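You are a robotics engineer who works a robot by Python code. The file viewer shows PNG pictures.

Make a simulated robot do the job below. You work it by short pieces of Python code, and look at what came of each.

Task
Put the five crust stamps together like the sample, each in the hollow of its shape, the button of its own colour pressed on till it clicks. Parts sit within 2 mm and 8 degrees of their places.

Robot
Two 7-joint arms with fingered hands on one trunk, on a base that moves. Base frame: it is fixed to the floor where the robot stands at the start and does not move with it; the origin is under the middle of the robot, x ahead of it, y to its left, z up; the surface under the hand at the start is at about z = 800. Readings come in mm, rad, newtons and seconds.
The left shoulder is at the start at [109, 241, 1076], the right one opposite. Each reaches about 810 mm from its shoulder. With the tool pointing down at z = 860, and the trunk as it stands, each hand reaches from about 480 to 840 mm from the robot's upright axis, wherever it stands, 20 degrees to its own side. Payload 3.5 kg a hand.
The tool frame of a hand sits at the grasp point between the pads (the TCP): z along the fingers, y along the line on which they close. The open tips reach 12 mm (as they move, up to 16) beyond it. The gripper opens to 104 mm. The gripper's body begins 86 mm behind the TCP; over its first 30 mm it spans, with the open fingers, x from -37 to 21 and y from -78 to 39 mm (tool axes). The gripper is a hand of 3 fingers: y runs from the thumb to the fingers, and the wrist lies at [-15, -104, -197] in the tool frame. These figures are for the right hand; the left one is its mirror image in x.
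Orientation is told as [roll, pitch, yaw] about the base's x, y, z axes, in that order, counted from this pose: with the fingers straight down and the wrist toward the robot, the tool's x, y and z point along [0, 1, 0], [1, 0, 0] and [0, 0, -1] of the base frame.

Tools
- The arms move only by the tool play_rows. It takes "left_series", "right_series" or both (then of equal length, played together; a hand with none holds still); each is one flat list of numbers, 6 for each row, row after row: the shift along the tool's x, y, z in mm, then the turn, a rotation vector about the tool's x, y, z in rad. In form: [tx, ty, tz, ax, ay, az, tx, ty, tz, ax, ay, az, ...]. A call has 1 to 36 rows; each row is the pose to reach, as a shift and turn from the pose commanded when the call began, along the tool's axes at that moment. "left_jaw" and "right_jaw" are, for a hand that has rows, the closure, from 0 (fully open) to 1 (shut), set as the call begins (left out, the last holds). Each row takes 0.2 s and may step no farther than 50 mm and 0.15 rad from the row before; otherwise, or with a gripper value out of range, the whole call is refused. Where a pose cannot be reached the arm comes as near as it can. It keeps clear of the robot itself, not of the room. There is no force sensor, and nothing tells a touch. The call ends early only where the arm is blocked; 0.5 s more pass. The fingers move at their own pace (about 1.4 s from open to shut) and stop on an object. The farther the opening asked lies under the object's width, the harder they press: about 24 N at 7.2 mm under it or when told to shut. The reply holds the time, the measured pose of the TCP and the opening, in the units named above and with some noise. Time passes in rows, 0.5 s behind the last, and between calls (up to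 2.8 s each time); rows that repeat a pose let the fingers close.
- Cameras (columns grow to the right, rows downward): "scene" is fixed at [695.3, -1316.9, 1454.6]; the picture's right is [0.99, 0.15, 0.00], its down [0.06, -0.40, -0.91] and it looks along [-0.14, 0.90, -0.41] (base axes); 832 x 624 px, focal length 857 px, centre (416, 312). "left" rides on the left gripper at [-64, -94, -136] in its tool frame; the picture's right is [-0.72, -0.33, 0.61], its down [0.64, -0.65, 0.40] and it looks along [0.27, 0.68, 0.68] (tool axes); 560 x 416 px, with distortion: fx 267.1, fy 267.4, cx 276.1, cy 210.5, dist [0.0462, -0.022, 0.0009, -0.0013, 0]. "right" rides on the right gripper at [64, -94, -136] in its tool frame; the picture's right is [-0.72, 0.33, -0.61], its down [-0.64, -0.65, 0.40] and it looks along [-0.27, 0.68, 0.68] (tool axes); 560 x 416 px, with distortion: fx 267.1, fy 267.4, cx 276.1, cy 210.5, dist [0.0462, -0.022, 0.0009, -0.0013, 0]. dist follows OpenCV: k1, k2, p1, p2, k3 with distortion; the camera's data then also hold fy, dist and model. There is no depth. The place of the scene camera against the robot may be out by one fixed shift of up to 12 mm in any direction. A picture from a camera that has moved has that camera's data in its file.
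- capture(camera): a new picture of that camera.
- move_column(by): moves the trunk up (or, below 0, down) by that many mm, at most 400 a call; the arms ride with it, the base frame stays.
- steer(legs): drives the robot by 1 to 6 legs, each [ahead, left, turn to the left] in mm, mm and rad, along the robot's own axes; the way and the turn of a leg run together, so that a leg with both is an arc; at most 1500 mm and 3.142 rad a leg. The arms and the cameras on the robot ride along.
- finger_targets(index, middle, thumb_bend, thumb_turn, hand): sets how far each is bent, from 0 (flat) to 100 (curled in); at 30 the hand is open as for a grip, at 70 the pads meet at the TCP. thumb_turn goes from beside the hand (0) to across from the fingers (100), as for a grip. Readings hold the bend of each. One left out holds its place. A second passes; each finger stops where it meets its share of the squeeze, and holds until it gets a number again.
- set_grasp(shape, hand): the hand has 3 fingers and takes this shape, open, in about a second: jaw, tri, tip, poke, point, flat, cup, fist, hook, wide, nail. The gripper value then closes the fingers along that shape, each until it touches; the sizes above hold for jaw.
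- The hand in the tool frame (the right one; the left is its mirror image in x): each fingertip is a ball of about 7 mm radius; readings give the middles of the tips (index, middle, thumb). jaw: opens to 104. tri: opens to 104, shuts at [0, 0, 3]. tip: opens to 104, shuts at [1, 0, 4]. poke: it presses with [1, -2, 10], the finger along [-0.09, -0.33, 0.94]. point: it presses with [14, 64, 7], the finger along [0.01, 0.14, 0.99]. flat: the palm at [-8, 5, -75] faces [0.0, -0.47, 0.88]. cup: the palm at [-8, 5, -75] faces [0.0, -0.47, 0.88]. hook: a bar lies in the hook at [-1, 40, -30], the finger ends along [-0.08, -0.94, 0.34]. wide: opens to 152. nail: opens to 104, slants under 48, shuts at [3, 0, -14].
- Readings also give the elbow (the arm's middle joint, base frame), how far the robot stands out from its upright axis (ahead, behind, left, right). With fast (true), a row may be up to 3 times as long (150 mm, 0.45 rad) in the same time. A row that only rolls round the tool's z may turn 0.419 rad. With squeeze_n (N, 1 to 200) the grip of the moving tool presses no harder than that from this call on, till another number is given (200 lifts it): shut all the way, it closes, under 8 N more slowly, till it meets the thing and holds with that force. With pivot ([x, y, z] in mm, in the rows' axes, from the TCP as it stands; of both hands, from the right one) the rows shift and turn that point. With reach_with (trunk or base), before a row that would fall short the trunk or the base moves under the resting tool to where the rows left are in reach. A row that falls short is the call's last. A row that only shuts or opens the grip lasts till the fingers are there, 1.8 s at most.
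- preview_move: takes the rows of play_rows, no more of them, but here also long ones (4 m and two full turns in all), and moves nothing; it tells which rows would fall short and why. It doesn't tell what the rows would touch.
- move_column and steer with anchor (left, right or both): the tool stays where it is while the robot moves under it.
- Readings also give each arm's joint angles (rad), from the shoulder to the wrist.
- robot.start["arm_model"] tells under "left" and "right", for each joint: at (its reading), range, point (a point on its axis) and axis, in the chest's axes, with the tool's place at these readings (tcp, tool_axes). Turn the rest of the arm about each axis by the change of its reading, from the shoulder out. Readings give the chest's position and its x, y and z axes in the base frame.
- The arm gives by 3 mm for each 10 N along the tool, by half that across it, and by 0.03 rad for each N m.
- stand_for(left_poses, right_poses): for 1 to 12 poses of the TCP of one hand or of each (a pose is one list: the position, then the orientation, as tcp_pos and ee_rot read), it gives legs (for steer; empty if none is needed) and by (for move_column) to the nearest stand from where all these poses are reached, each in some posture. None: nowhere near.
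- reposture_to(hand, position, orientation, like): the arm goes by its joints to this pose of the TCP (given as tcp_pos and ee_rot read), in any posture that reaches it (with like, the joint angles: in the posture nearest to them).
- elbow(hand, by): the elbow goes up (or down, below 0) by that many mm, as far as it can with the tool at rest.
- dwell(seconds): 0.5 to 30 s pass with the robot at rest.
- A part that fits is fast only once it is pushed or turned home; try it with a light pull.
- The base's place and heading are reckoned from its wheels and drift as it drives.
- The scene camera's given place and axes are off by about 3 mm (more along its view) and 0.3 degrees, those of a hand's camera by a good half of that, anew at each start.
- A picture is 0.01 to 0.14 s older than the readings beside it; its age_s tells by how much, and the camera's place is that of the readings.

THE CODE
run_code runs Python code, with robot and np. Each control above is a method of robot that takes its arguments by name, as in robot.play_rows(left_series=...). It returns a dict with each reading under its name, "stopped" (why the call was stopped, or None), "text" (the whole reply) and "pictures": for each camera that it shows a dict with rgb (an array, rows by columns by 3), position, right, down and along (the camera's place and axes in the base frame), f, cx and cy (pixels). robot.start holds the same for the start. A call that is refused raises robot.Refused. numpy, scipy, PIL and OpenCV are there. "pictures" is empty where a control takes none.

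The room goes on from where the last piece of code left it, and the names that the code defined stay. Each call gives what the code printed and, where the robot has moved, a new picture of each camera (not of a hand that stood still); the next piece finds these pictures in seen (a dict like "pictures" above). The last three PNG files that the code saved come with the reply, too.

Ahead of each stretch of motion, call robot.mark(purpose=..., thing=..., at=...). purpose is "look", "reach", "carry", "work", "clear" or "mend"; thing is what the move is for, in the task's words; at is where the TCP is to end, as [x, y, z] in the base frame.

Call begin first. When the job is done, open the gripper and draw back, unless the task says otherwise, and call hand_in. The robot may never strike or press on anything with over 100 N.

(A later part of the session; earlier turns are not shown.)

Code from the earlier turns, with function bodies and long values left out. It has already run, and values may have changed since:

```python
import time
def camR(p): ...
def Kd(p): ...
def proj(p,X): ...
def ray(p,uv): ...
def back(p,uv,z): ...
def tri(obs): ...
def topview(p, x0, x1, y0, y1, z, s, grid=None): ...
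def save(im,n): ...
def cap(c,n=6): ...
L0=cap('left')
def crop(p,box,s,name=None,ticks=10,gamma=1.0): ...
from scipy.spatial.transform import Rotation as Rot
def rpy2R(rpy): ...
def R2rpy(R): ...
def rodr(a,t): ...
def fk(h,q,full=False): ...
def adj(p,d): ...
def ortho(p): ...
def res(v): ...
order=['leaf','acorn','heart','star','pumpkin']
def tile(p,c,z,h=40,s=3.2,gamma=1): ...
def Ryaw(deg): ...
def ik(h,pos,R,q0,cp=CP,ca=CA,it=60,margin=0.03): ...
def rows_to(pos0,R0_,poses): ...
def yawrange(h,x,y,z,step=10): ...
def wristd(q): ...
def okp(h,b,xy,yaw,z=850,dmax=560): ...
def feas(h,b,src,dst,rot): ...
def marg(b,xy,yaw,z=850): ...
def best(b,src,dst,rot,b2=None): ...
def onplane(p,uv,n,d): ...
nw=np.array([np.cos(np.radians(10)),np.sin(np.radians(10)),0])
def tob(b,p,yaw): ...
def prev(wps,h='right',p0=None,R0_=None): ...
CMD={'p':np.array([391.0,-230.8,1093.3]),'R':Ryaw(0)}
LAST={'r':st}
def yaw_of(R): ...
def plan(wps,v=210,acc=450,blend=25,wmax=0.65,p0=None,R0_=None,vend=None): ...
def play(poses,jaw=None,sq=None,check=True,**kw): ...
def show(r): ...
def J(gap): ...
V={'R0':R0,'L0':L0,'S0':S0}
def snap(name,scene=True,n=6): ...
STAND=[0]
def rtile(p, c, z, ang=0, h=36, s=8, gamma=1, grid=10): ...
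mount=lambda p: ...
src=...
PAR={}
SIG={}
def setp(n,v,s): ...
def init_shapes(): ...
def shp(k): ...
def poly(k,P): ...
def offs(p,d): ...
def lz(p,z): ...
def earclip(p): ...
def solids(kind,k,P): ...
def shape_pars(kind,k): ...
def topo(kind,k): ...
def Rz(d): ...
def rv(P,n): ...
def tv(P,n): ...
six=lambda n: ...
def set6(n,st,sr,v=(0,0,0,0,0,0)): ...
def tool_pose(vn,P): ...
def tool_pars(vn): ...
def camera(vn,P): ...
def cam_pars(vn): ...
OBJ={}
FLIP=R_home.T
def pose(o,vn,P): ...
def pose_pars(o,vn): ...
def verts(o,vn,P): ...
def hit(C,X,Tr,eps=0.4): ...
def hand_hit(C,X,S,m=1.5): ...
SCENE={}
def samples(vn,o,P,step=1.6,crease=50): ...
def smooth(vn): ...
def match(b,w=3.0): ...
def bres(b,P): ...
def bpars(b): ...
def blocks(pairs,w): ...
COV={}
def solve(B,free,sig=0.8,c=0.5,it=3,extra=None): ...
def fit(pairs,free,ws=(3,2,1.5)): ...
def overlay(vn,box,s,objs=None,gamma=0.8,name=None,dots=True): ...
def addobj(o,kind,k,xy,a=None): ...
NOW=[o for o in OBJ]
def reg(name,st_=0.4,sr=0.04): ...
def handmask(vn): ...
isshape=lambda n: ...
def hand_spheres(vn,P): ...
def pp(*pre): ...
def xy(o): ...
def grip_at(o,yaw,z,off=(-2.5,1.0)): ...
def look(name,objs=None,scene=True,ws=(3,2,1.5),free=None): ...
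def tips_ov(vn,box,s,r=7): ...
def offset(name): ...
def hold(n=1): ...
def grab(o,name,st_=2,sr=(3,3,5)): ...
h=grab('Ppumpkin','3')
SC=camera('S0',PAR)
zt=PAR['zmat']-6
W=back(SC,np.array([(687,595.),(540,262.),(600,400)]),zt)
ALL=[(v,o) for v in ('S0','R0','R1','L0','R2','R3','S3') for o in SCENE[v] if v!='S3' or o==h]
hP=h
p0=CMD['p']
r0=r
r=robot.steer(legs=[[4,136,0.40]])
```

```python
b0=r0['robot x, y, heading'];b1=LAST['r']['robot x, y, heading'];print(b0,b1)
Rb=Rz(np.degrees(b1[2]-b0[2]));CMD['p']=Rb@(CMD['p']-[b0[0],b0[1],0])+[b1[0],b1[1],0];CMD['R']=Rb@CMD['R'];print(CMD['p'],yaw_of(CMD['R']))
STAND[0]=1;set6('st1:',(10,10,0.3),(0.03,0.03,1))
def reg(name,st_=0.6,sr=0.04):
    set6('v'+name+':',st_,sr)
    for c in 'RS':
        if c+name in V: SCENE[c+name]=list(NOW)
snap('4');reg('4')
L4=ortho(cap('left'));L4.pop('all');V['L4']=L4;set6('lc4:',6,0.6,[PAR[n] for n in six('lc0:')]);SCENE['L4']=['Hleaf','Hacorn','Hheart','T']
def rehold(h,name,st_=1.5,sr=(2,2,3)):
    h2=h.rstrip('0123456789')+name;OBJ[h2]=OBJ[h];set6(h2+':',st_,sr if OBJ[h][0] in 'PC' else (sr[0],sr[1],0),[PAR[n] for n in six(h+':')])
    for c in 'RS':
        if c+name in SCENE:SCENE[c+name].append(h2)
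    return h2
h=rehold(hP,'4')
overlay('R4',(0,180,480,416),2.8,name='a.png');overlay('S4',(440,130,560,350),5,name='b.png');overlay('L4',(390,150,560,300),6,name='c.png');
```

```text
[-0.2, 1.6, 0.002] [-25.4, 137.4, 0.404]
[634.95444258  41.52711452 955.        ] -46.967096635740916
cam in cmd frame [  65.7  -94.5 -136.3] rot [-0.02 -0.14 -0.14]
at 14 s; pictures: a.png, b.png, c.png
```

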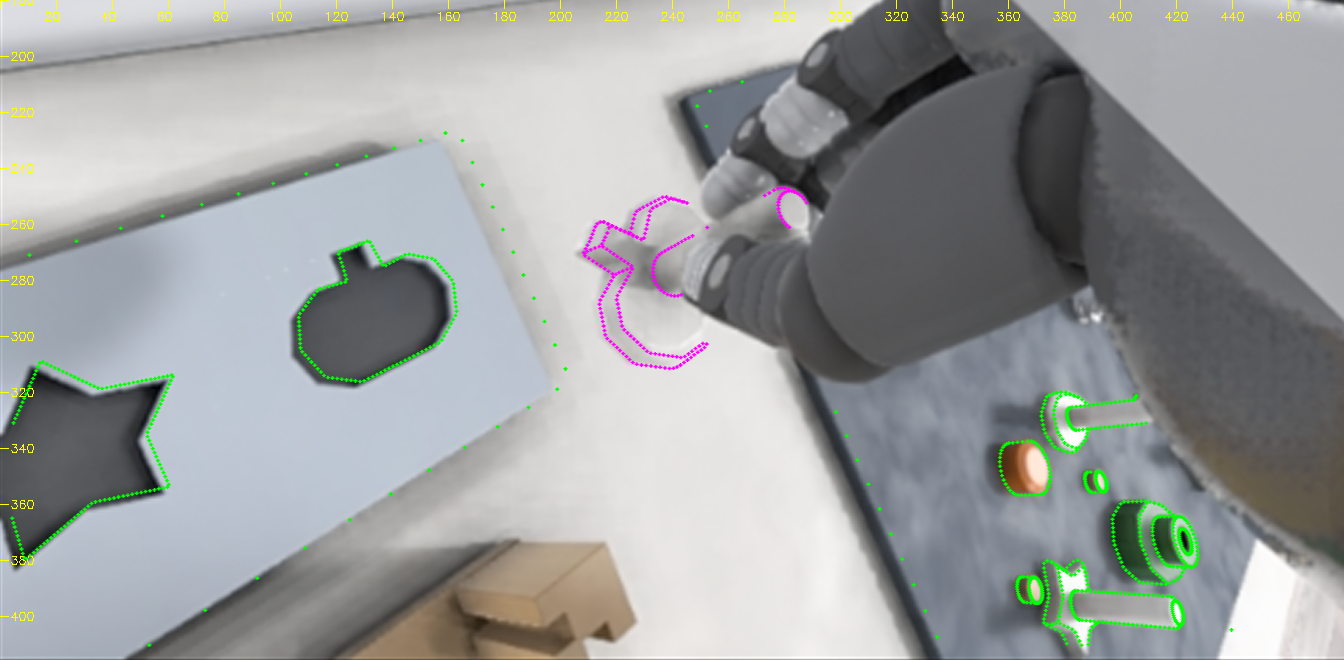

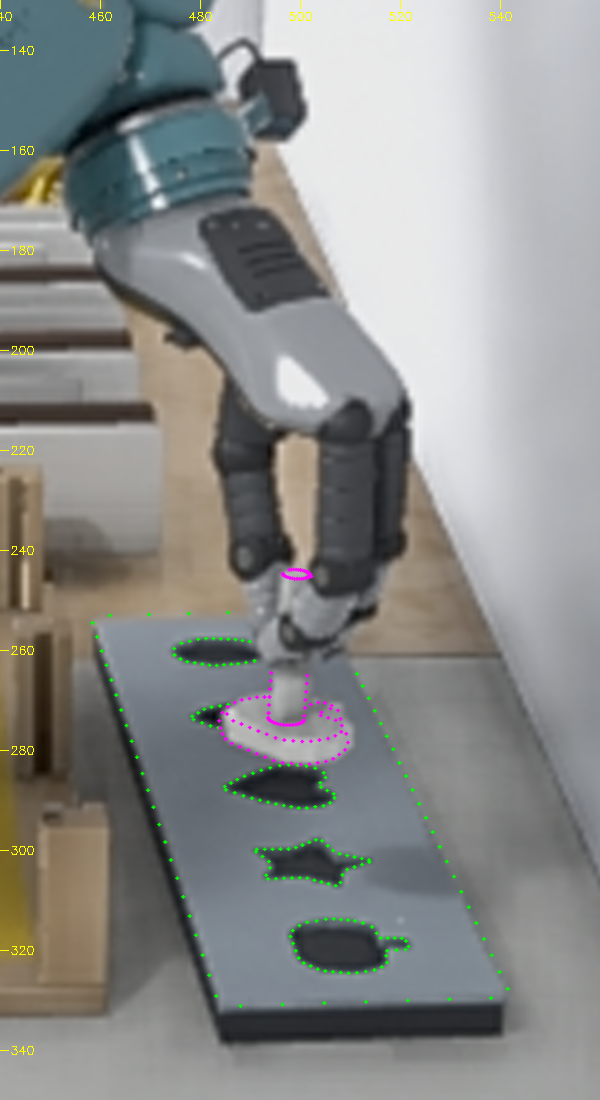

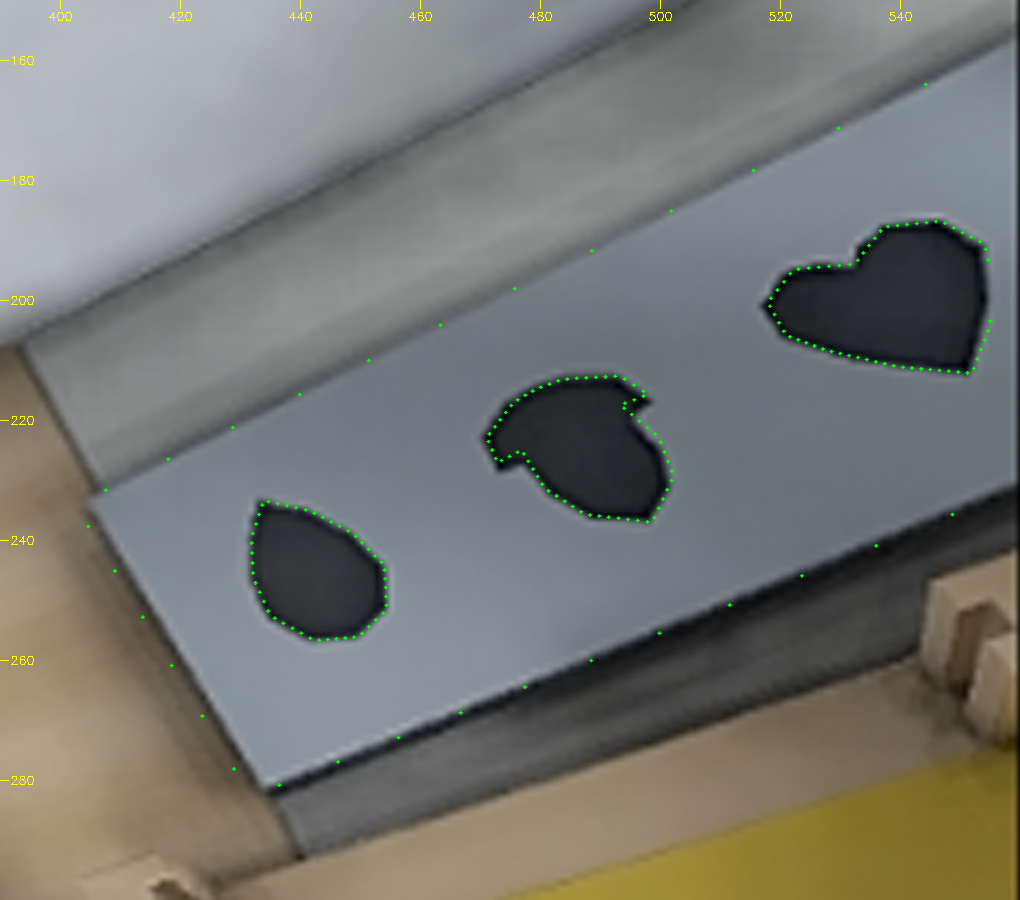

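```python
for v in SCENE: SCENE[v]=[o for o in SCENE[v] if o not in('T','M')]
NOW.remove('T');NOW.remove('M')
print(fit([('R4',o) for o in SCENE['R4'] if o!=h]+[('L4',o) for o in SCENE['L4']],lambda n:n.startswith(('st1','lc4')),ws=(4,3,2))[0]);pp('st1')
def allpairs(): return [(v,o) for v in SCENE for o in SCENE[v] if v[0]!='S' or v=='S0' or OBJ[o][2]=='held']
for n in PAR:
    if n.startswith('acorn.'): SIG[n]=2.5
PAR['acorn.v3']=6.8;PAR['acorn.u3']=19.8;PAR['acorn.v4']=6.8;PAR['acorn.u4']=14
t=time.time();print(fit(allpairs(),lambda n:True,ws=(2,1.5,1.5))[0],time.time()-t);pp('mt','sc','v4','st1','z','tray','H','hP');pp('p.','c.','s.','b.');pp('pumpkin.','acorn.','star.','leaf.','heart.')
overlay('R4',(0,220,310,400),4.5,name='a.png');overlay('L4',(420,170,560,270),8,name='c.png');overlay('R2',(70,160,170,250),10,name='b.png');
```

```text
0.42
{'st1:x': 0.07, 'st1:y': -1.53, 'st1:z': 0.14, 'st1:rx': 0.01, 'st1:ry': -0.0, 'st1:rz': -0.28}
0.26 11.30640196800232
{'zmat': 811.29, 'ztray': 818.78, 'tray:x': 624.11, 'tray:y': 228.97, 'tray:a': 12.51, 'tray:pitch': 73.96, 'mt:x': 0.95, 'mt:y': -1.18, 'mt:z': -1.67, 'mt:rx': 0.0, 'mt:ry': -0.11, 'mt:rz': 0.08, 'sc:x': 4.06, 'sc:y': 6.93, 'sc:z': -0.59, 'sc:rx': -0.08, 'sc:ry': -0.01, 'sc:rz': -0.23, 'Hleaf:x': 0.17, 'Hacorn:x': -0.2, 'Hheart:x': 0.03, 'Hstar:x': -0.09, 'Hpumpkin:x': 0.08, 'hPpumpkin3:x': -1.73, 'hPpumpkin3:y': -2.5, 'hPpumpkin3:z': -42.21, 'hPpumpkin3:rx': -1.16, 'hPpumpkin3:ry': 1.21, 'hPpumpkin3:rz': 98.0, 'st1:x': 0.16, 'st1:y': -1.41, 'st1:z': 0.08, 'st1:rx': 0.0, 'st1:ry': 0.0, 'st1:rz': -0.28, 'v4:x': 0.0, 'v4:y': -0.01, 'v4:z': 0.31, 'v4:rx': 0.0, 'v4:ry': 0.0, 'v4:rz': -0.0, 'hPpumpkin4:x': -2.21, 'hPpumpkin4:y': -1.03, 'hPpumpkin4:z': -41.9, 'hPpumpkin4:rx': 0.04, 'hPpumpkin4:ry': 1.71, 'hPpumpkin4:rz':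 99.76}
{'p.c': 0.45, 'p.cb': 1.62, 'p.z1': 2.04, 'p.z2': 4.94, 'p.ct': 1.09, 'p.h': 8.22, 'p.r': 6.06, 'p.H': 60.05, 'p.cz': 2.08, 'p.cs': 1.5, 'c.w': 3.42, 'c.hb': 16.44, 'c.r': 12.14, 'c.H': 28.5, 'c.ri': 6.21, 's.r': 9.05, 's.H': 16.7, 'b.r': 12.46, 'b.H': 14.42, 'b.cz': 1.67, 'b.c': 1.91}
{'leaf.v0': 25.57, 'leaf.u1': 8.98, 'leaf.v1': 16.5, 'leaf.u2': 14.66, 'leaf.v2': 5.14, 'leaf.u3': 16.37, 'leaf.v3': -7.23, 'leaf.u4': 10.05, 'leaf.v4': -19.13, 'leaf.v5': -22.91, 'pumpkin.v0': 22.92, 'pumpkin.u1': 4.86, 'pumpkin.v1': 23.35, 'pumpkin.u2': 5.27, 'pumpkin.v2': 14.15, 'pumpkin.u3': 13.42, 'pumpkin.v3': 14.49, 'pumpkin.u4': 20.76, 'pumpkin.v4': 9.25, 'pumpkin.u5': 23.66, 'pumpkin.v5': -0.89, 'pumpkin.u6': 20.53, 'pumpkin.v6': -11.43, 'pumpkin.u7': 12.43, 'pumpkin.v7': -17.64, 'pumpkin.v8': -17.75, 'acorn.v0': 21.67, 'acorn.u1': 7.74, 'acorn.v1': 20.82, 'acorn.u2': 17.42, 'acorn.v2': 14.61, 'acorn.u3': 19.21, 'acorn.v3': 6.67, 'acorn.u4': 13.46, 'acorn.v4': 7.96, 'acorn.u5': 13.97, 'acorn.v5': -6.72, 'acorn.u6': 10.05, 'acorn.v6': -16.98, 'acorn.v7': -24.45, 'heart.v0': 15.18, 'heart.u1': 10.62, 'heart.v1': 21.08, 'heart.u2': 20.22, 'heart.v2': 15.75, 'heart.u3': 22.68, 'heart.v3': 5.61, 'heart.u4': 18.35, 'heart.v4': -2.82, 'heart.u5': 10.18, 'heart.v5': -13.57, 'heart.v6': -22.6, 'star.R': 24.07, 'star.r': 14.25}
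at 14 s; pictures: a.png, c.png, b.png
```

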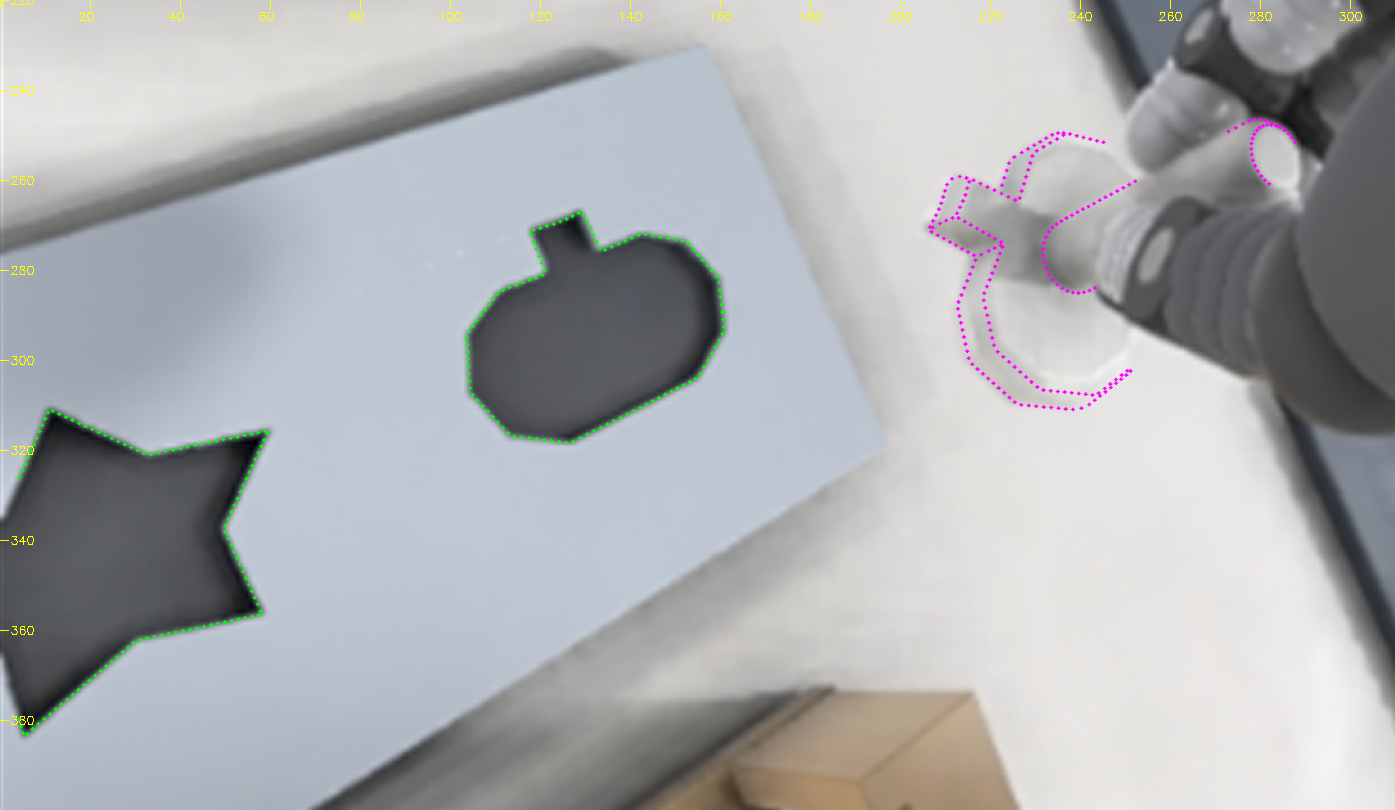

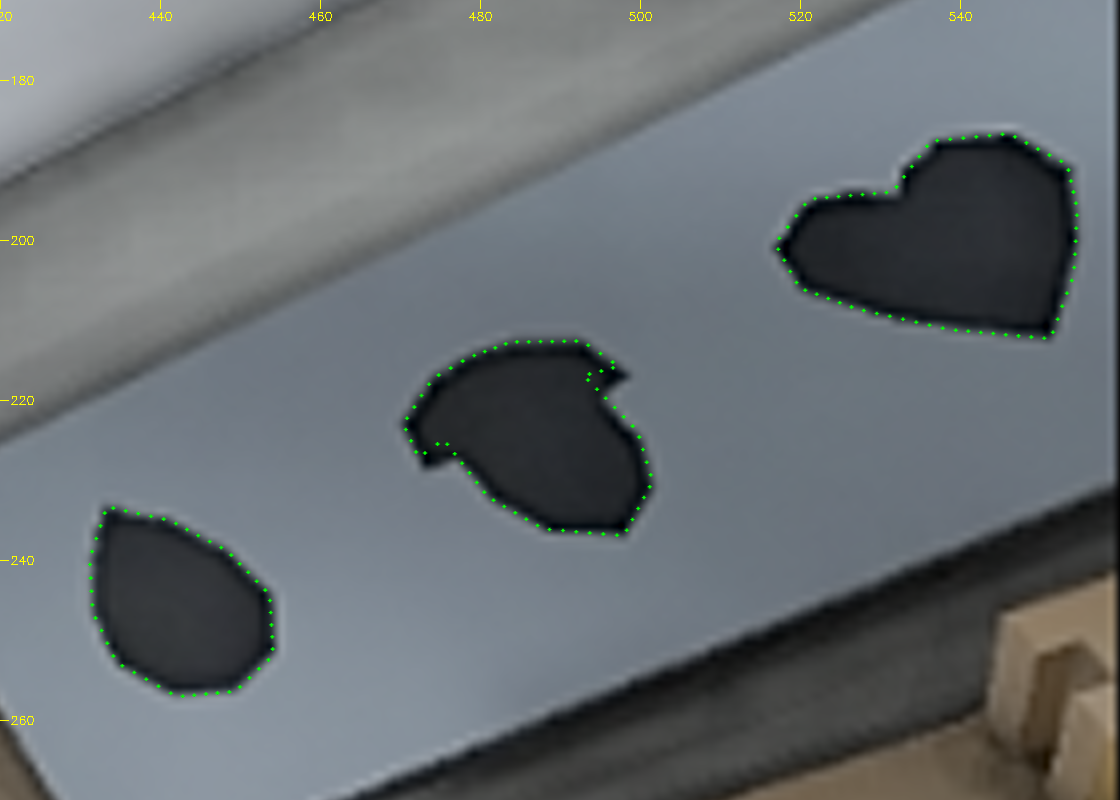

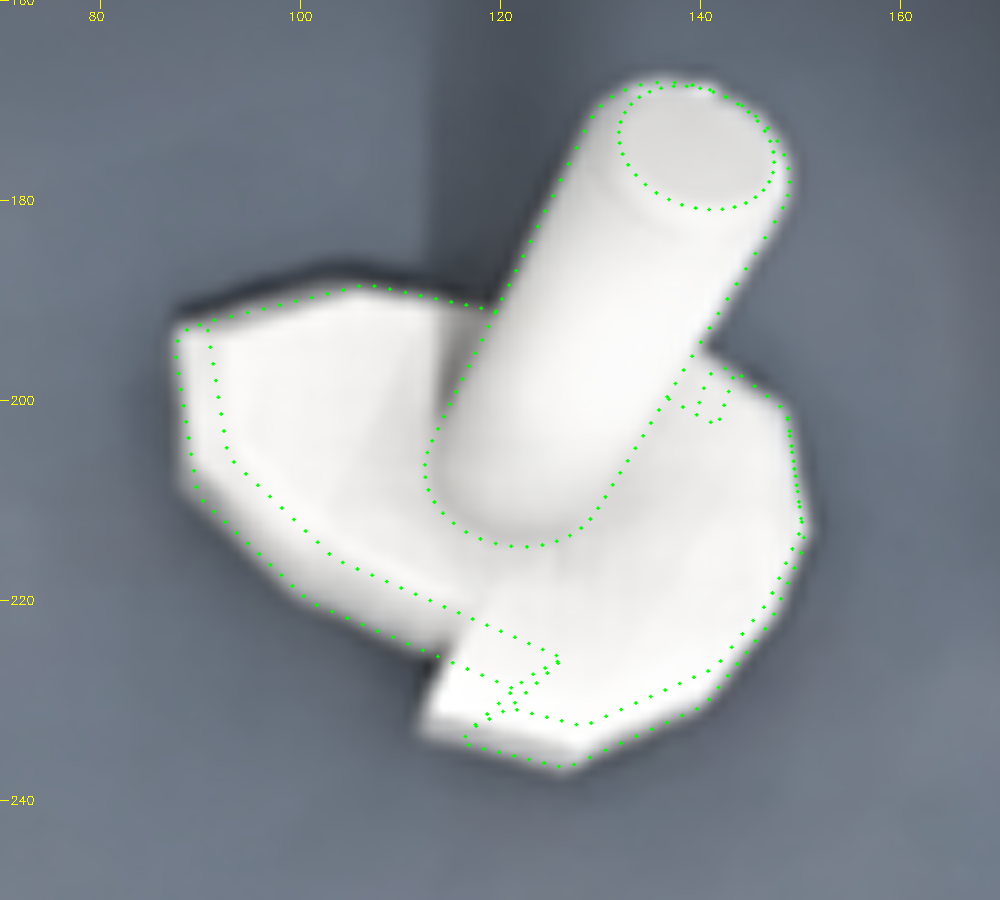

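```python
for n,v in (('acorn.v3',4.3),('acorn.u3',19.8),('acorn.v4',4.3),('acorn.u4',14)): setp(n,v,1.5)
setp('tray:pitch',74,0)
for k in order:setp('H'+k+':x',0,0)
print(fit(allpairs(),lambda n:True,ws=(2,1.5))[0]);pp('acorn.','Pacorn','Cacorn','tray','z')
def st_apply(p,R):
    s='st%d:'%STAND[0];Rs=rv(PAR,s);c=np.array([600,-100,820.]);return Rs@(np.array(p)-c)+c+tv(PAR,s),Rs@R
CMD['p'],CMD['R']=st_apply(CMD['p'],CMD['R']);V['R4']['cmd']=(CMD['p'].copy(),CMD['R'].copy())
def show(r):
    p,R=st_apply(r['right_tcp_pos'],rpy2R(r['right_ee_rot']))
    print('t',r.get('clock'),'stopped',r['stopped'],'tcp',p.round(1),'err',(p-CMD['p']).round(1),'rot err',np.degrees(Rot.from_matrix(R@CMD['R'].T).as_rotvec()).round(2),'gap',r['right_finger_gap'],'tips',r['right_fingertips'],'q',r['right_joint angles'])
def snap(name,scene=True,n=6):
    p=ortho(cap('right',n));p.pop('all');p['cmd']=(CMD['p'].copy(),CMD['R'].copy());p['read']={k:v for k,v in LAST['r'].items() if k!='pictures'};p['stand']=STAND[0];V['R'+name]=p
    if scene:
        s=ortho(cap('scene',3));s.pop('all');s['stand']=STAND[0];V['S'+name]=s
    return p
def inhand(h):
    n=h+':';R=Rot.from_rotvec(np.radians([PAR[n+'rx'],PAR[n+'ry'],0])).as_matrix()@Rz(PAR[n+'rz']);return FLIP@tv(PAR,n),FLIP@R
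def place_pose(h,pos,ang):
    t,R=inhand(h);Rt=Rz(ang)@R.T;return np.array(pos)-Rt@t,Rt
def hol(k): return pose('H'+k,None,PAR)[0]
d,dR=offset('4');print(d,np.degrees(Rot.from_matrix(dR).as_rotvec()))
pt,Rt=place_pose(hP,hol('pumpkin')+[0,0,8],PAR['tray:a']);print(pt,np.degrees(R2rpy(Rt)))
robot.mark(purpose='carry',thing='pumpkin plunger',at=(pt-[0,0,11]).round(1).tolist())
r=play(plan([(pt+[-6,-4,35],Rt),(pt,Rt)],v=130,acc=250,wmax=0.6,blend=20))
```

```text
0.27
{'acorn.v0': 21.76, 'acorn.u1': 6.89, 'acorn.v1': 21.12, 'acorn.u2': 17.46, 'acorn.v2': 14.58, 'acorn.u3': 19.7, 'acorn.v3': 3.7, 'acorn.u4': 13.57, 'acorn.v4': 2.78, 'acorn.u5': 13.88, 'acorn.v5': -7.19, 'acorn.u6': 9.81, 'acorn.v6': -17.18, 'acorn.v7': -24.47, 'zmat': 811.25, 'ztray': 818.7, 'tray:x': 624.17, 'tray:y': 229.11, 'tray:a': 12.57, 'tray:pitch': 74.0, 'Pacorn:x': 635.14, 'Pacorn:y': -401.59, 'Pacorn:a': -53.55, 'Cacorn:x': 423.41, 'Cacorn:y': -490.77, 'Cacorn:a': 65.84}
[2.4608156  1.0034163  0.40818955] [-0.10380319  0.09094752  0.14183063]
[658.11348061  83.99965644 869.05246753] [  1.20785981  -1.22422633 -85.51637662]
t 16.1 stopped None tcp [660.2  85.6 867.9] err [ 2.1  1.6 -1.2] rot err [ 0.03 -0.05  0.04] gap 3.9 tips [[7.0, 7.5, 4.0], [-10.7, 4.6, 3.9], [0.3, -11.2, 2.3]] q [2.0, 0.45, -1.972, 1.162, 1.459, -1.887, 2.527]
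at 16 s; pictures: scene, right
```

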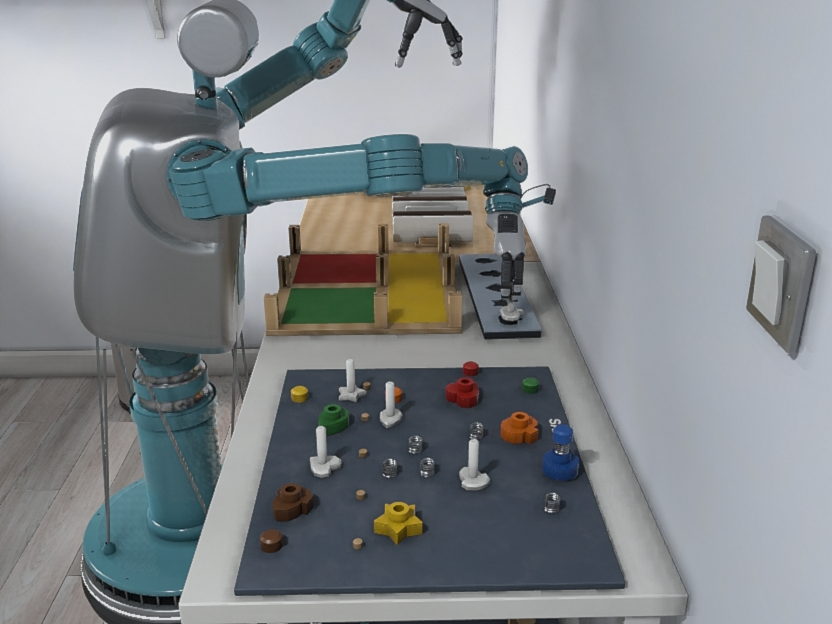

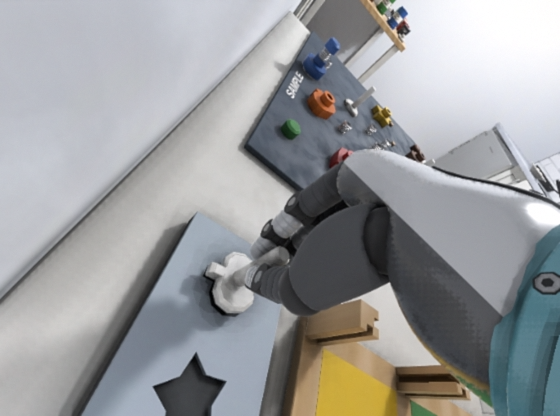

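```python
look('5',objs=[o for o in NOW if o[0]!='H' or o!='Hpumpkin'])
h=rehold(hP,'5')
def measure(h,name,extra=(),ws=(3,2,1.5),scene=True):
    pairs=[('R'+name,o) for o in SCENE['R'+name]]+([('S'+name,h)] if scene else [])
    r,B=fit(pairs,lambda n:n.startswith((h+':','v'+name+':')+tuple(extra)),ws);pp(h+':');print('fit',r,'sd',[round(float(COV.get(n,0)),2) for n in six(h+':')]);return B
def rel(o,name,target,ang=None):
    p,R=pose(o,'R'+name,PAR);a=np.degrees(np.arctan2(R[1,0],R[0,0]))
    print(o,'off',(p-target).round(2),'lean xy deg',np.degrees(R[:2,2]).round(2),'turn',None if ang is None else round((a-ang+180)%360-180,2));return p-target
def views(name,c=None,hr=55,hs=32,objs=None):
    t=tool_pose('R'+name,PAR)[0]+[0,0,-22] if c is None else c;out=[];raw=[]
    for vn,hh in (('R'+name,hr),('S'+name,hs)):
        q=proj(camera(vn,PAR),t).round().astype(int);box=(q[0]-hh,q[1]-hh,q[0]+hh,q[1]+hh);s=704/(2*hh)
        out.append(overlay(vn,box,s,objs)[:700,:700]);raw.append(crop(V[vn],box,s,gamma=0.8,ticks=20)[:700,:700])
    save(np.vstack([np.hstack(raw),np.hstack(out)]),'a.png')
measure(h,'5');rel(h,'5',hol('pumpkin'),PAR['tray:a']);print(offset('5')[0]);views('5')
```

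```text
fit 0.45 tool [659.5  83.8 868.5] minus cmd [ 1.4 -0.2 -0.6] rpy [  1.14  -1.26 -85.46]
{'v5:x': 0.31, 'v5:y': 1.35, 'v5:z': -0.67, 'v5:rx': -0.02, 'v5:ry': 0.0, 'v5:rz': 0.03}
{'hPpumpkin5:x': -4.23, 'hPpumpkin5:y': -1.28, 'hPpumpkin5:z': -41.97, 'hPpumpkin5:rx': -0.28, 'hPpumpkin5:ry': 4.21, 'hPpumpkin5:rz': 100.17}
fit 0.43 sd [0.17, 0.15, 0.31, 0.31, 0.32, 0.49]
hPpumpkin5 off [2.41 2.38 7.71] lean xy deg [-0.62 -3.01] turn 2.16
[ 1.37512431 -0.22594685 -0.57576336]
at 16 s; pictures: a.png
```

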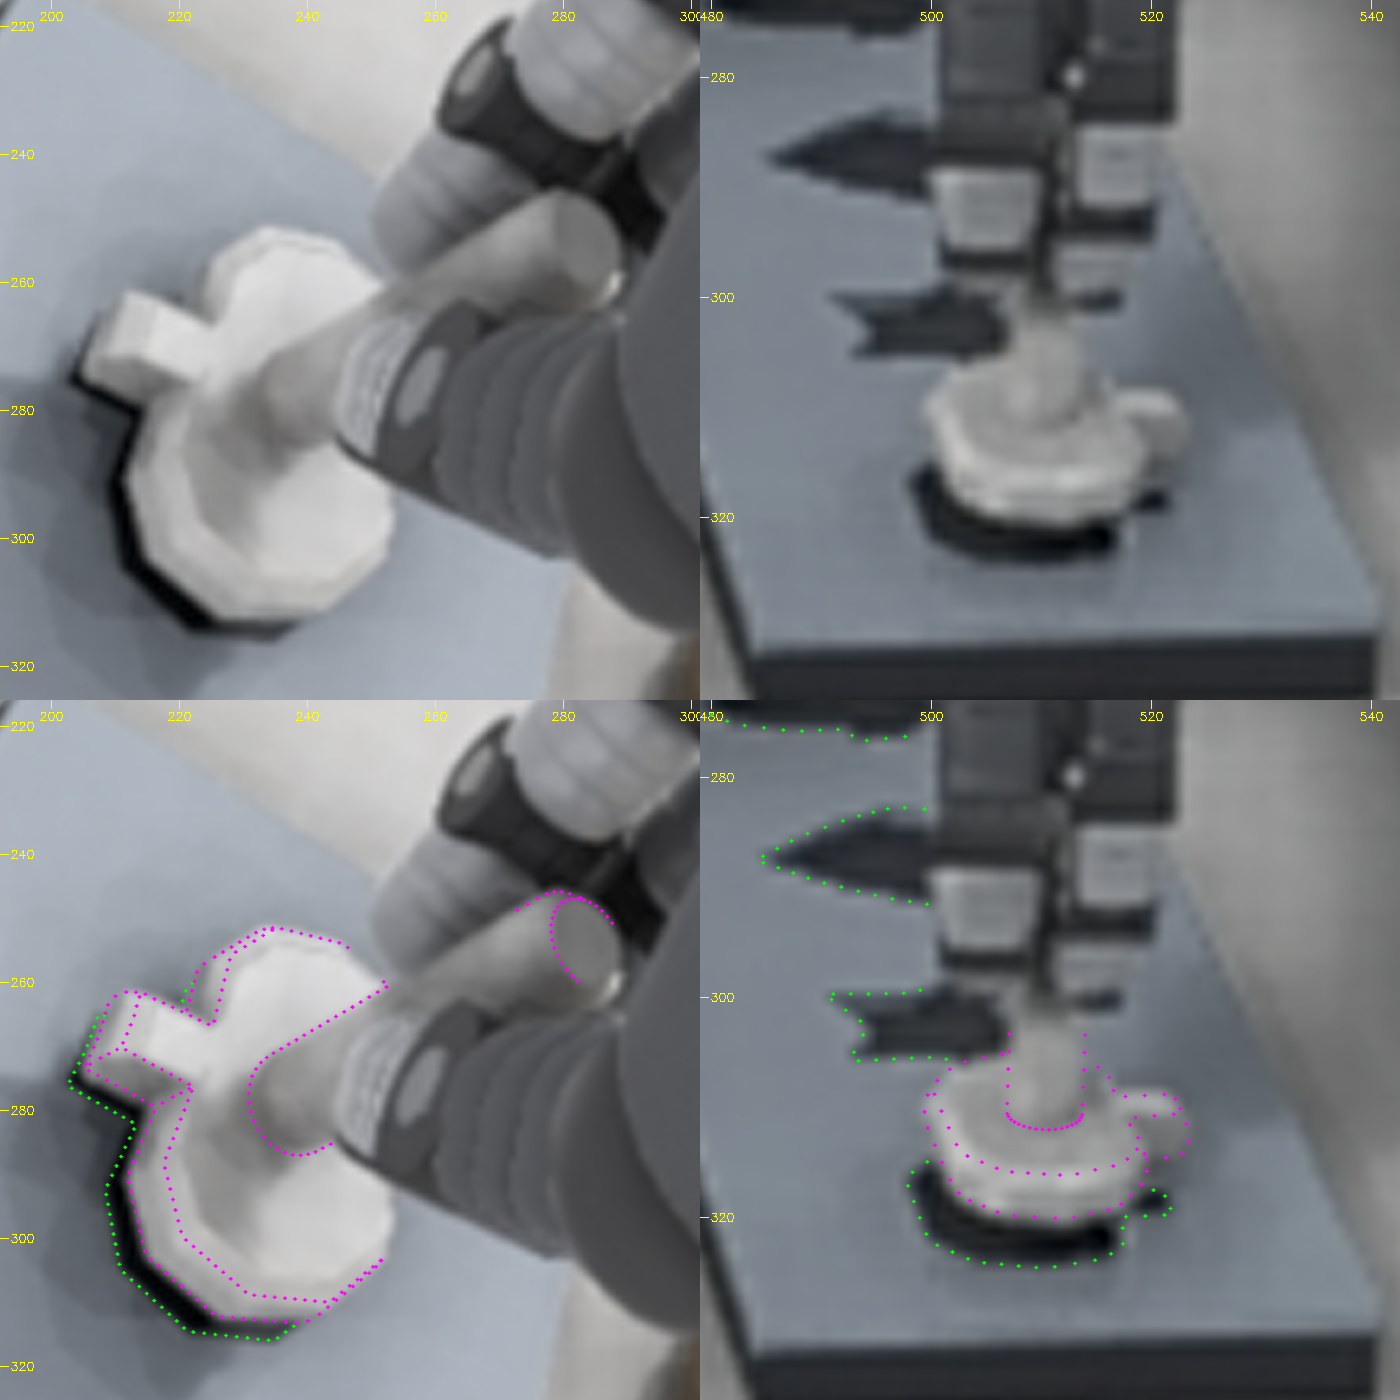

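```python
def to_cmd(name,pt,Rt):
    d,dR=offset(name);return pt-d,dR.T@Rt
def seq(poses_list):
    return poses_list
def lerp_pose(a,b,s):
    return a[0]+(b[0]-a[0])*s,Rot.from_rotvec(Rot.from_matrix(b[1]@a[1].T).as_rotvec()*s).as_matrix()@a[1]
def lower(h,name,target,ang,zs,n_fix=2):
    """rows that take the held part over target (first n_fix rows blend the correction in) and down through heights zs"""
    p,R=pose(h,'R'+name,PAR);out=[]
    if ang is None:
        zc=R[:,2];Rg=Rot.from_rotvec(np.cross(zc,[0,0,1.])).as_matrix()@R
    else: Rg=Rz(ang)
    t,Ri=inhand(h)
    for i,z in enumerate(zs):
        s=min(1,(i+1)/n_fix);pp_,RR=lerp_pose((p,R),(np.array(target,float),Rg),s);pp_[2]=target[2]+z
        Rt=RR@Ri.T;out.append(to_cmd(name,pp_-Rt@t,Rt))
    return out
robot.mark(purpose='carry',thing='pumpkin plunger',at=[656,85,856])
r=play(lower(h,'5',hol('pumpkin'),PAR['tray:a'],[6,4,2,0,-2,-3.5,-4.5]))
```

```text
t 17.7 stopped None tcp [658.2  86.2 855.7] err [ 2.1  2.4 -1.3] rot err [ 0.05 -0.05  0.37] gap 3.9 tips [[7.0, 7.5, 4.0], [-10.7, 4.6, 3.9], [0.3, -11.2, 2.3]] q [1.991, 0.384, -2.054, 1.084, 1.51, -1.88, 2.531]
at 18 s; pictures: scene, right
```

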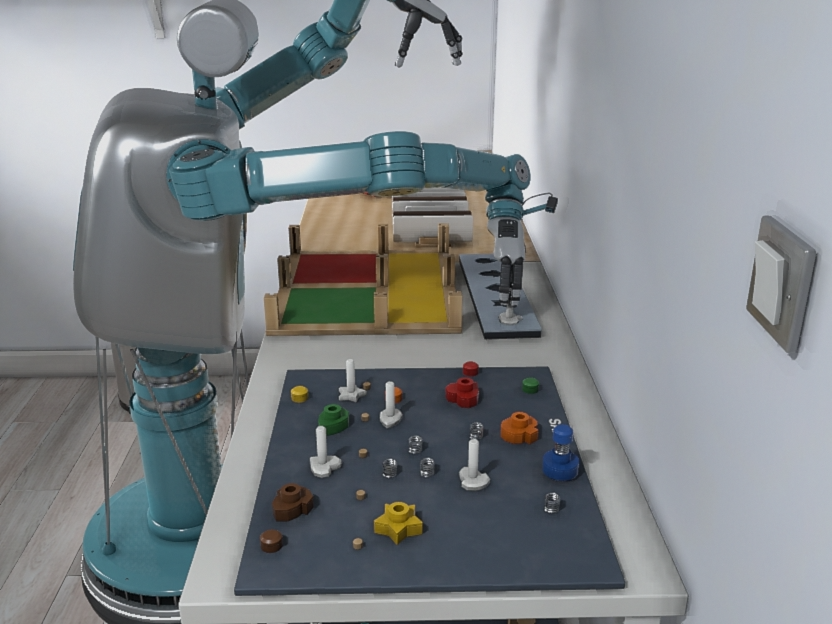

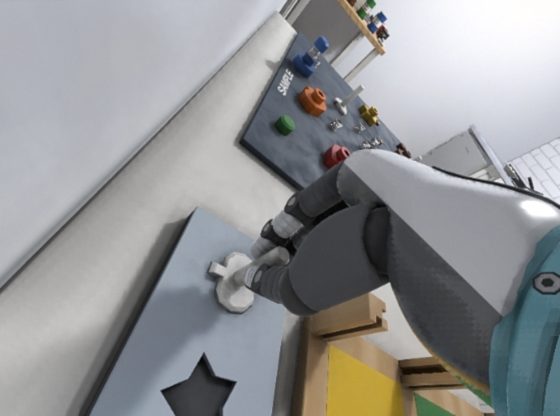

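```python
look('6',objs=[o for o in NOW if o!='Hpumpkin'])
SCENE['R6'].remove('Hpumpkin');SCENE['S6'].remove('Hpumpkin')
h=rehold(h,'6')
measure(h,'6');rel(h,'6',hol('pumpkin'),PAR['tray:a']);print(offset('6')[0]);views('6')
```

```text
fit 0.46 tool [657.9  84.1 856.8] minus cmd [ 1.8  0.3 -0.1] rpy [  0.19  -4.26 -87.23]
{'v6:x': 0.71, 'v6:y': 0.71, 'v6:z': -1.49, 'v6:rx': 0.03, 'v6:ry': -0.01, 'v6:rz': 0.03}
{'hPpumpkin6:x': -5.31, 'hPpumpkin6:y': -0.88, 'hPpumpkin6:z': -41.57, 'hPpumpkin6:rx': -0.18, 'hPpumpkin6:ry': 4.84, 'hPpumpkin6:rz': 96.99}
fit 0.5 sd [0.22, 0.19, 0.39, 0.35, 0.36, 0.61]
hPpumpkin6 off [ 0.64  1.59 -3.82] lean xy deg [ 0.01 -0.57] turn -2.8
[ 1.74379799  0.2963386  -0.20880692]
at 18 s; pictures: a.png
```

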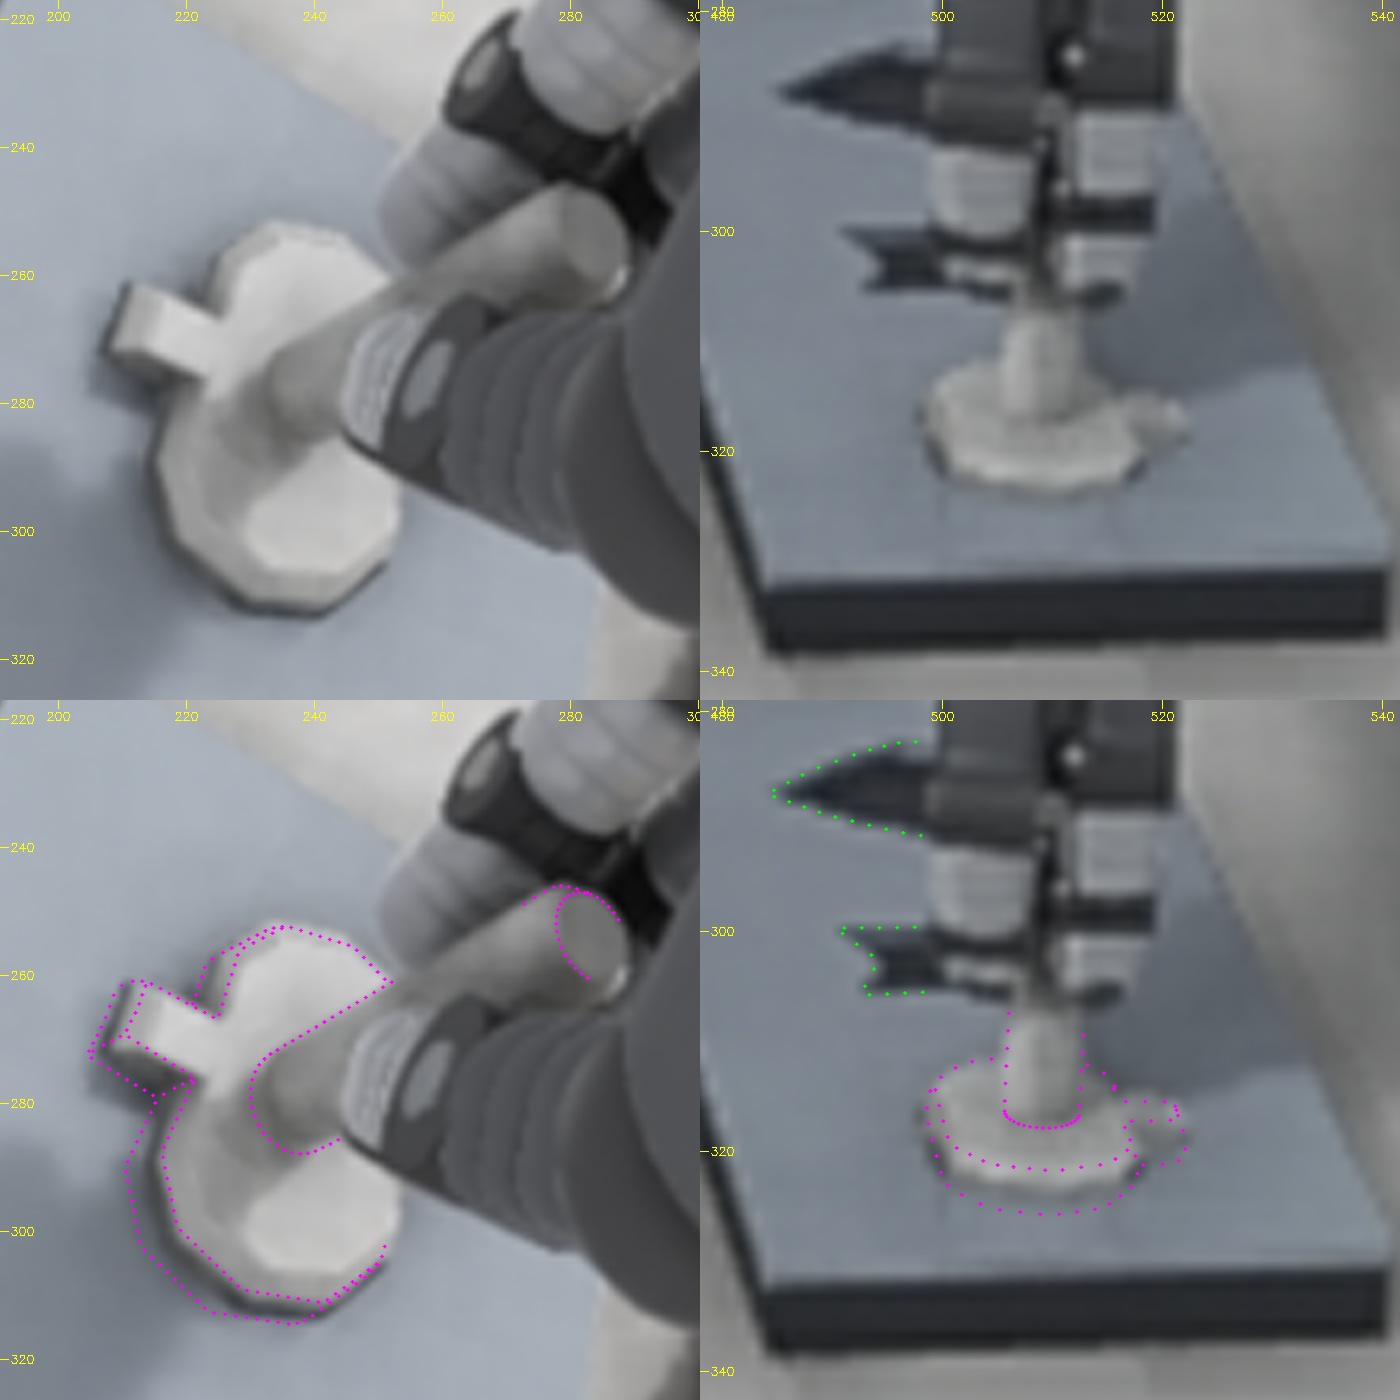

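```python
exec(src[src.index('def samples'):src.index('def smooth')].replace("    ok[ok]&=~hand_hit","    if kind in 'PC': ok&=~((Y[:,1]>20)&(Y[:,2]<P['ztray']+(0.8 if kind=='P' else -1.5)))\n    ok[ok]&=~hand_hit"))
def Rtool(yaw,pitch=0): return rpy2R([0,np.radians(pitch),np.radians(yaw)])
def put(o,k,z,ang=None,sz=1.0):
    """register part o as standing on hollow k, its foot z above the tray top"""
    n='t'+o;OBJ[n]=OBJ[o][:2]+('free',);set6(n+':',(0.7,0.7,sz),(0.6,0.6,2 if OBJ[o][0] in 'PC' else 0),np.r_[hol(k)+[0,0,z],0,0,PAR['tray:a'] if ang is None else ang]);NOW.append(n)
    if 'H'+k in NOW:NOW.remove('H'+k)
    return n
SAMPLE=back(camera('S0',PAR),np.array([560.3,469.5]),PAR['zmat'])
def obstacles(skip=()):
    O=[('sample',*SAMPLE[:2],25,SAMPLE[2]+18),('sample',*SAMPLE[:2],13,SAMPLE[2]+68)]
    for o in NOW:
        if o in skip or OBJ[o][0]=='H':continue
        p=pose(o,None,PAR)[0]
        for r_,h_ in {'P':[(25,8),(6,60)],'C':[(30,16.5),(12.2,28.5)],'S':[(9,17)],'B':[(12.5,15)],'G':[(5.5,8)]}[OBJ[o][0]]: O.append((o,p[0],p[1],r_,p[2]+h_))
    return O
def hand_model(gap):
    yf=gap/2+6.7;yt=-gap/2-7.5;out=[]
    def chain(c):
        for a,b in zip(c[:-1],c[1:]): out.extend(np.array(a)*(1-s)+np.array(b)*s for s in np.linspace(0,1,6))
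    w=np.clip((yf-27)/32,-0.6,1)
    for x,xk in ((6.3,11),(-11,-15)): chain([(x,yf,4,7.3),(x+(xk-x)*.2,yf+14-9*w,-5-6*w,8),(x+(xk-x)*.5,yf+25-17*w,-33-3*w,9),(xk,25,-88,13)])
    w=np.clip((-yt-28)/31,-0.7,1);chain([(0,yt,2.5,7.6),(0,yt-8+8*w,-14-2*w,9),(0,-42-8*w,-50,13),(0,-36,-85,19),(-15,-104,-197,50)]);out.append(np.array([68,-102,-146,18.]))
    return np.array(out)
def clearance(poses,gap,skip=(),held=None):
    Hm=hand_model(gap);O=obstacles(skip);A=np.array([o[1:] for o in O]);best={}
    if held is not None: Hm=np.vstack([Hm,held])
    dense=[lerp_pose(a,b,s) for a,b in zip([(CMD['p'],CMD['R'])]+poses[:-1],poses) for s in (0.25,0.5,0.75,1)]
    for p,R in dense:
        X=Hm[:,:3]@R.T+p;dr=np.linalg.norm(X[:,None,:2]-A[None,:,:2],axis=-1)-A[:,2];dz=X[:,2:]-A[:,3]
        d=(np.hypot(np.maximum(dr,0),np.maximum(dz,0))+np.minimum(np.maximum(dr,dz),0)-Hm[:,3:]).min(0)
        n_=X@nw;t_=X@np.array([-nw[1],nw[0],0])
        fr=np.sqrt(np.maximum(n_-583,0)**2+np.maximum(-58-t_,0)**2+np.maximum(X[:,2]-880,0)**2)-Hm[:,3]
        for k,v in list(zip([o[0] for o in O],d))+[('wall',(768.5-n_-Hm[:,3]).min()),('frame',fr.min())]: best[k]=min(best.get(k,1e9),v)
    return [(k,round(float(v))) for k,v in sorted(best.items(),key=lambda a:a[1])[:4]]
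def grip_pose(o,yaw,pitch,zc,off):
    """tool pose that has the part's axis point zc above its foot at tool (off, 3.3)"""
    R=Rtool(yaw,pitch);return np.r_[xy(o),PAR['zmat']+zc]-R@np.array([off[0],off[1],3.3]),R
def sync(name,f=1.0):
    d,dR=offset(name);CMD['p']=CMD['p']+f*d
def path_pick(g,zs=930,via=(),up=45,down=45):
    p0,R0_=CMD['p'],CMD['R'];v=g[0]-p0;v[2]=0;v/=np.linalg.norm(v)
    top=max(zs,p0[2]+up+10)
    w=[(np.r_[p0[:2],max(p0[2]+up,top-25)],R0_),(np.r_[p0[:2]+40*v[:2],top],lerp_pose((p0,R0_),g,0.06)[1])]+list(via)+[(np.r_[g[0][:2]-40*v[:2],zs],g[1]),(np.r_[g[0][:2],max(g[0][2]+down,zs-30)],g[1]),g]
    return plan(w,v=235,acc=380,blend=28)
def rehearse(poses):
    return robot.preview_move(right_series=rows_to(CMD['p'],CMD['R'],poses))['text'].split('\nright fingertips')[0]
measure(h,'6');rel(h,'6',hol('pumpkin'),PAR['tray:a'])
put('Ppumpkin','pumpkin',-4.3)
CMD['p']=CMD['p']+np.array([1.5,0.3,-0.1])
g=grip_pose('Pleaf',-60,-5,39,(-1.8,-1.0))
ps=hold(1)+path_pick(g);print(len(ps),clearance(ps,32),rehearse(ps))
```

```text
{'hPpumpkin6:x': -5.6, 'hPpumpkin6:y': -0.71, 'hPpumpkin6:z': -41.95, 'hPpumpkin6:rx': 0.21, 'hPpumpkin6:ry': 5.57, 'hPpumpkin6:rz': 96.4}
fit 0.45 sd [0.22, 0.22, 0.44, 0.38, 0.42, 0.64]
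hPpumpkin6 off [ 0.79  1.85 -4.23] lean xy deg [-0.34 -1.32] turn -3.38
15 [('wall', 7), ('Pleaf', 9), ('tPpumpkin', 9), ('Bpumpkin', 27)] right hand would fall short: row 11, 12, 13, 14, 15 (row 11: joint 3, 6 at its end (1 is at the shoulder); short by 47.0 mm and 0.07 rad; another posture of the arm reaches the last pose; with reach_with the robot looks for a place from which the rows are in reach)
at 18 s; pictures: scene
```

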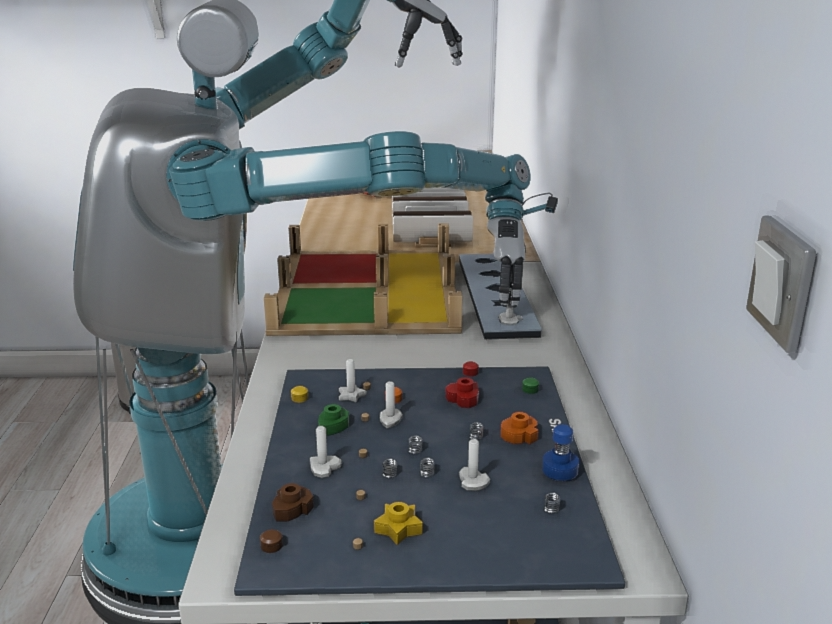

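```python
def need(o): 
    a=PAR['tray:a']-PAR[o+':a'];m=72 if o.endswith('star') else 360
    return (a+m/2)%m-m/2
def trial(o,k,yaw,pitch,zc,rot=None,zs=930,via=(),via2=()):
    g=grip_pose(o,yaw,pitch,zc,(-1.8,-1.0));rot=need(o) if rot is None else rot;R2=Rtool(yaw+rot,pitch);H_=hol(k)
    ps=[(np.r_[CMD['p'][:2],zs],CMD['R'])]+list(via)+[(np.r_[g[0][:2],zs],g[1]),g,(np.r_[g[0][:2],zs+20],g[1])]+list(via2)+[(np.r_[H_[:2],zs+20],R2),(H_+[0,0,zc],R2)]
    return rehearse(ps)[:150]
for y in (-50,-40,-30,-20): print(y,round(y+need('Pleaf')),trial('Pleaf','leaf',y,-5,39))
for y in (-45,-30,-15,0): print('acorn',y,round(y+need('Pacorn')),trial('Pacorn','acorn',y,-5,39))
```

```text
-50 53 every row is in reach
-40 63 every row is in reach
-30 73 every row is in reach
-20 83 every row is in reach
acorn -45 21 every row is in reach
acorn -30 36 every row is in reach
acorn -15 51 every row is in reach
acorn 0 66 every row is in reach
at 18 s; pictures: scene
```

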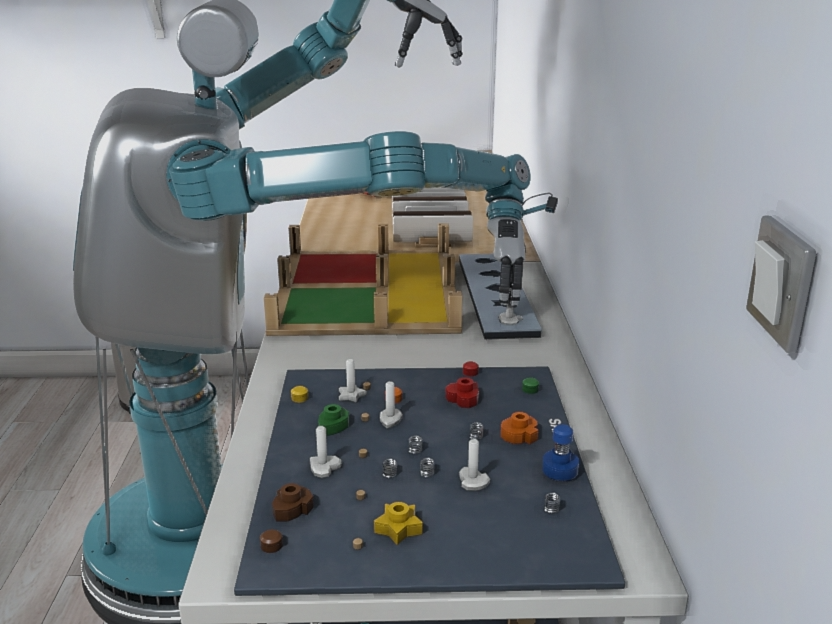

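```python
def clear(thing,up=45,gap=32,side=(0,0)):
    p=CMD['p']+[side[0],side[1],up];robot.mark(purpose='clear',thing=thing,at=p.round(1).tolist())
    return play(hold(1)+plan([(p,CMD['R'])],v=150,acc=300),jaw=J(gap))
r=clear('pumpkin plunger',up=48)
```

```text
t 20.3 stopped None tcp [658.5  86.4 904.4] err [ 0.9  2.3 -0.5] rot err [ 0.05 -0.05  0.37] gap 32.1 tips [[6.4, 23.1, 3.4], [-11.2, 23.4, 3.1], [-0.2, -24.5, 2.6]] q [2.068, 0.394, -2.019, 1.091, 1.518, -1.96, 2.491]
at 20 s; pictures: scene, right
```

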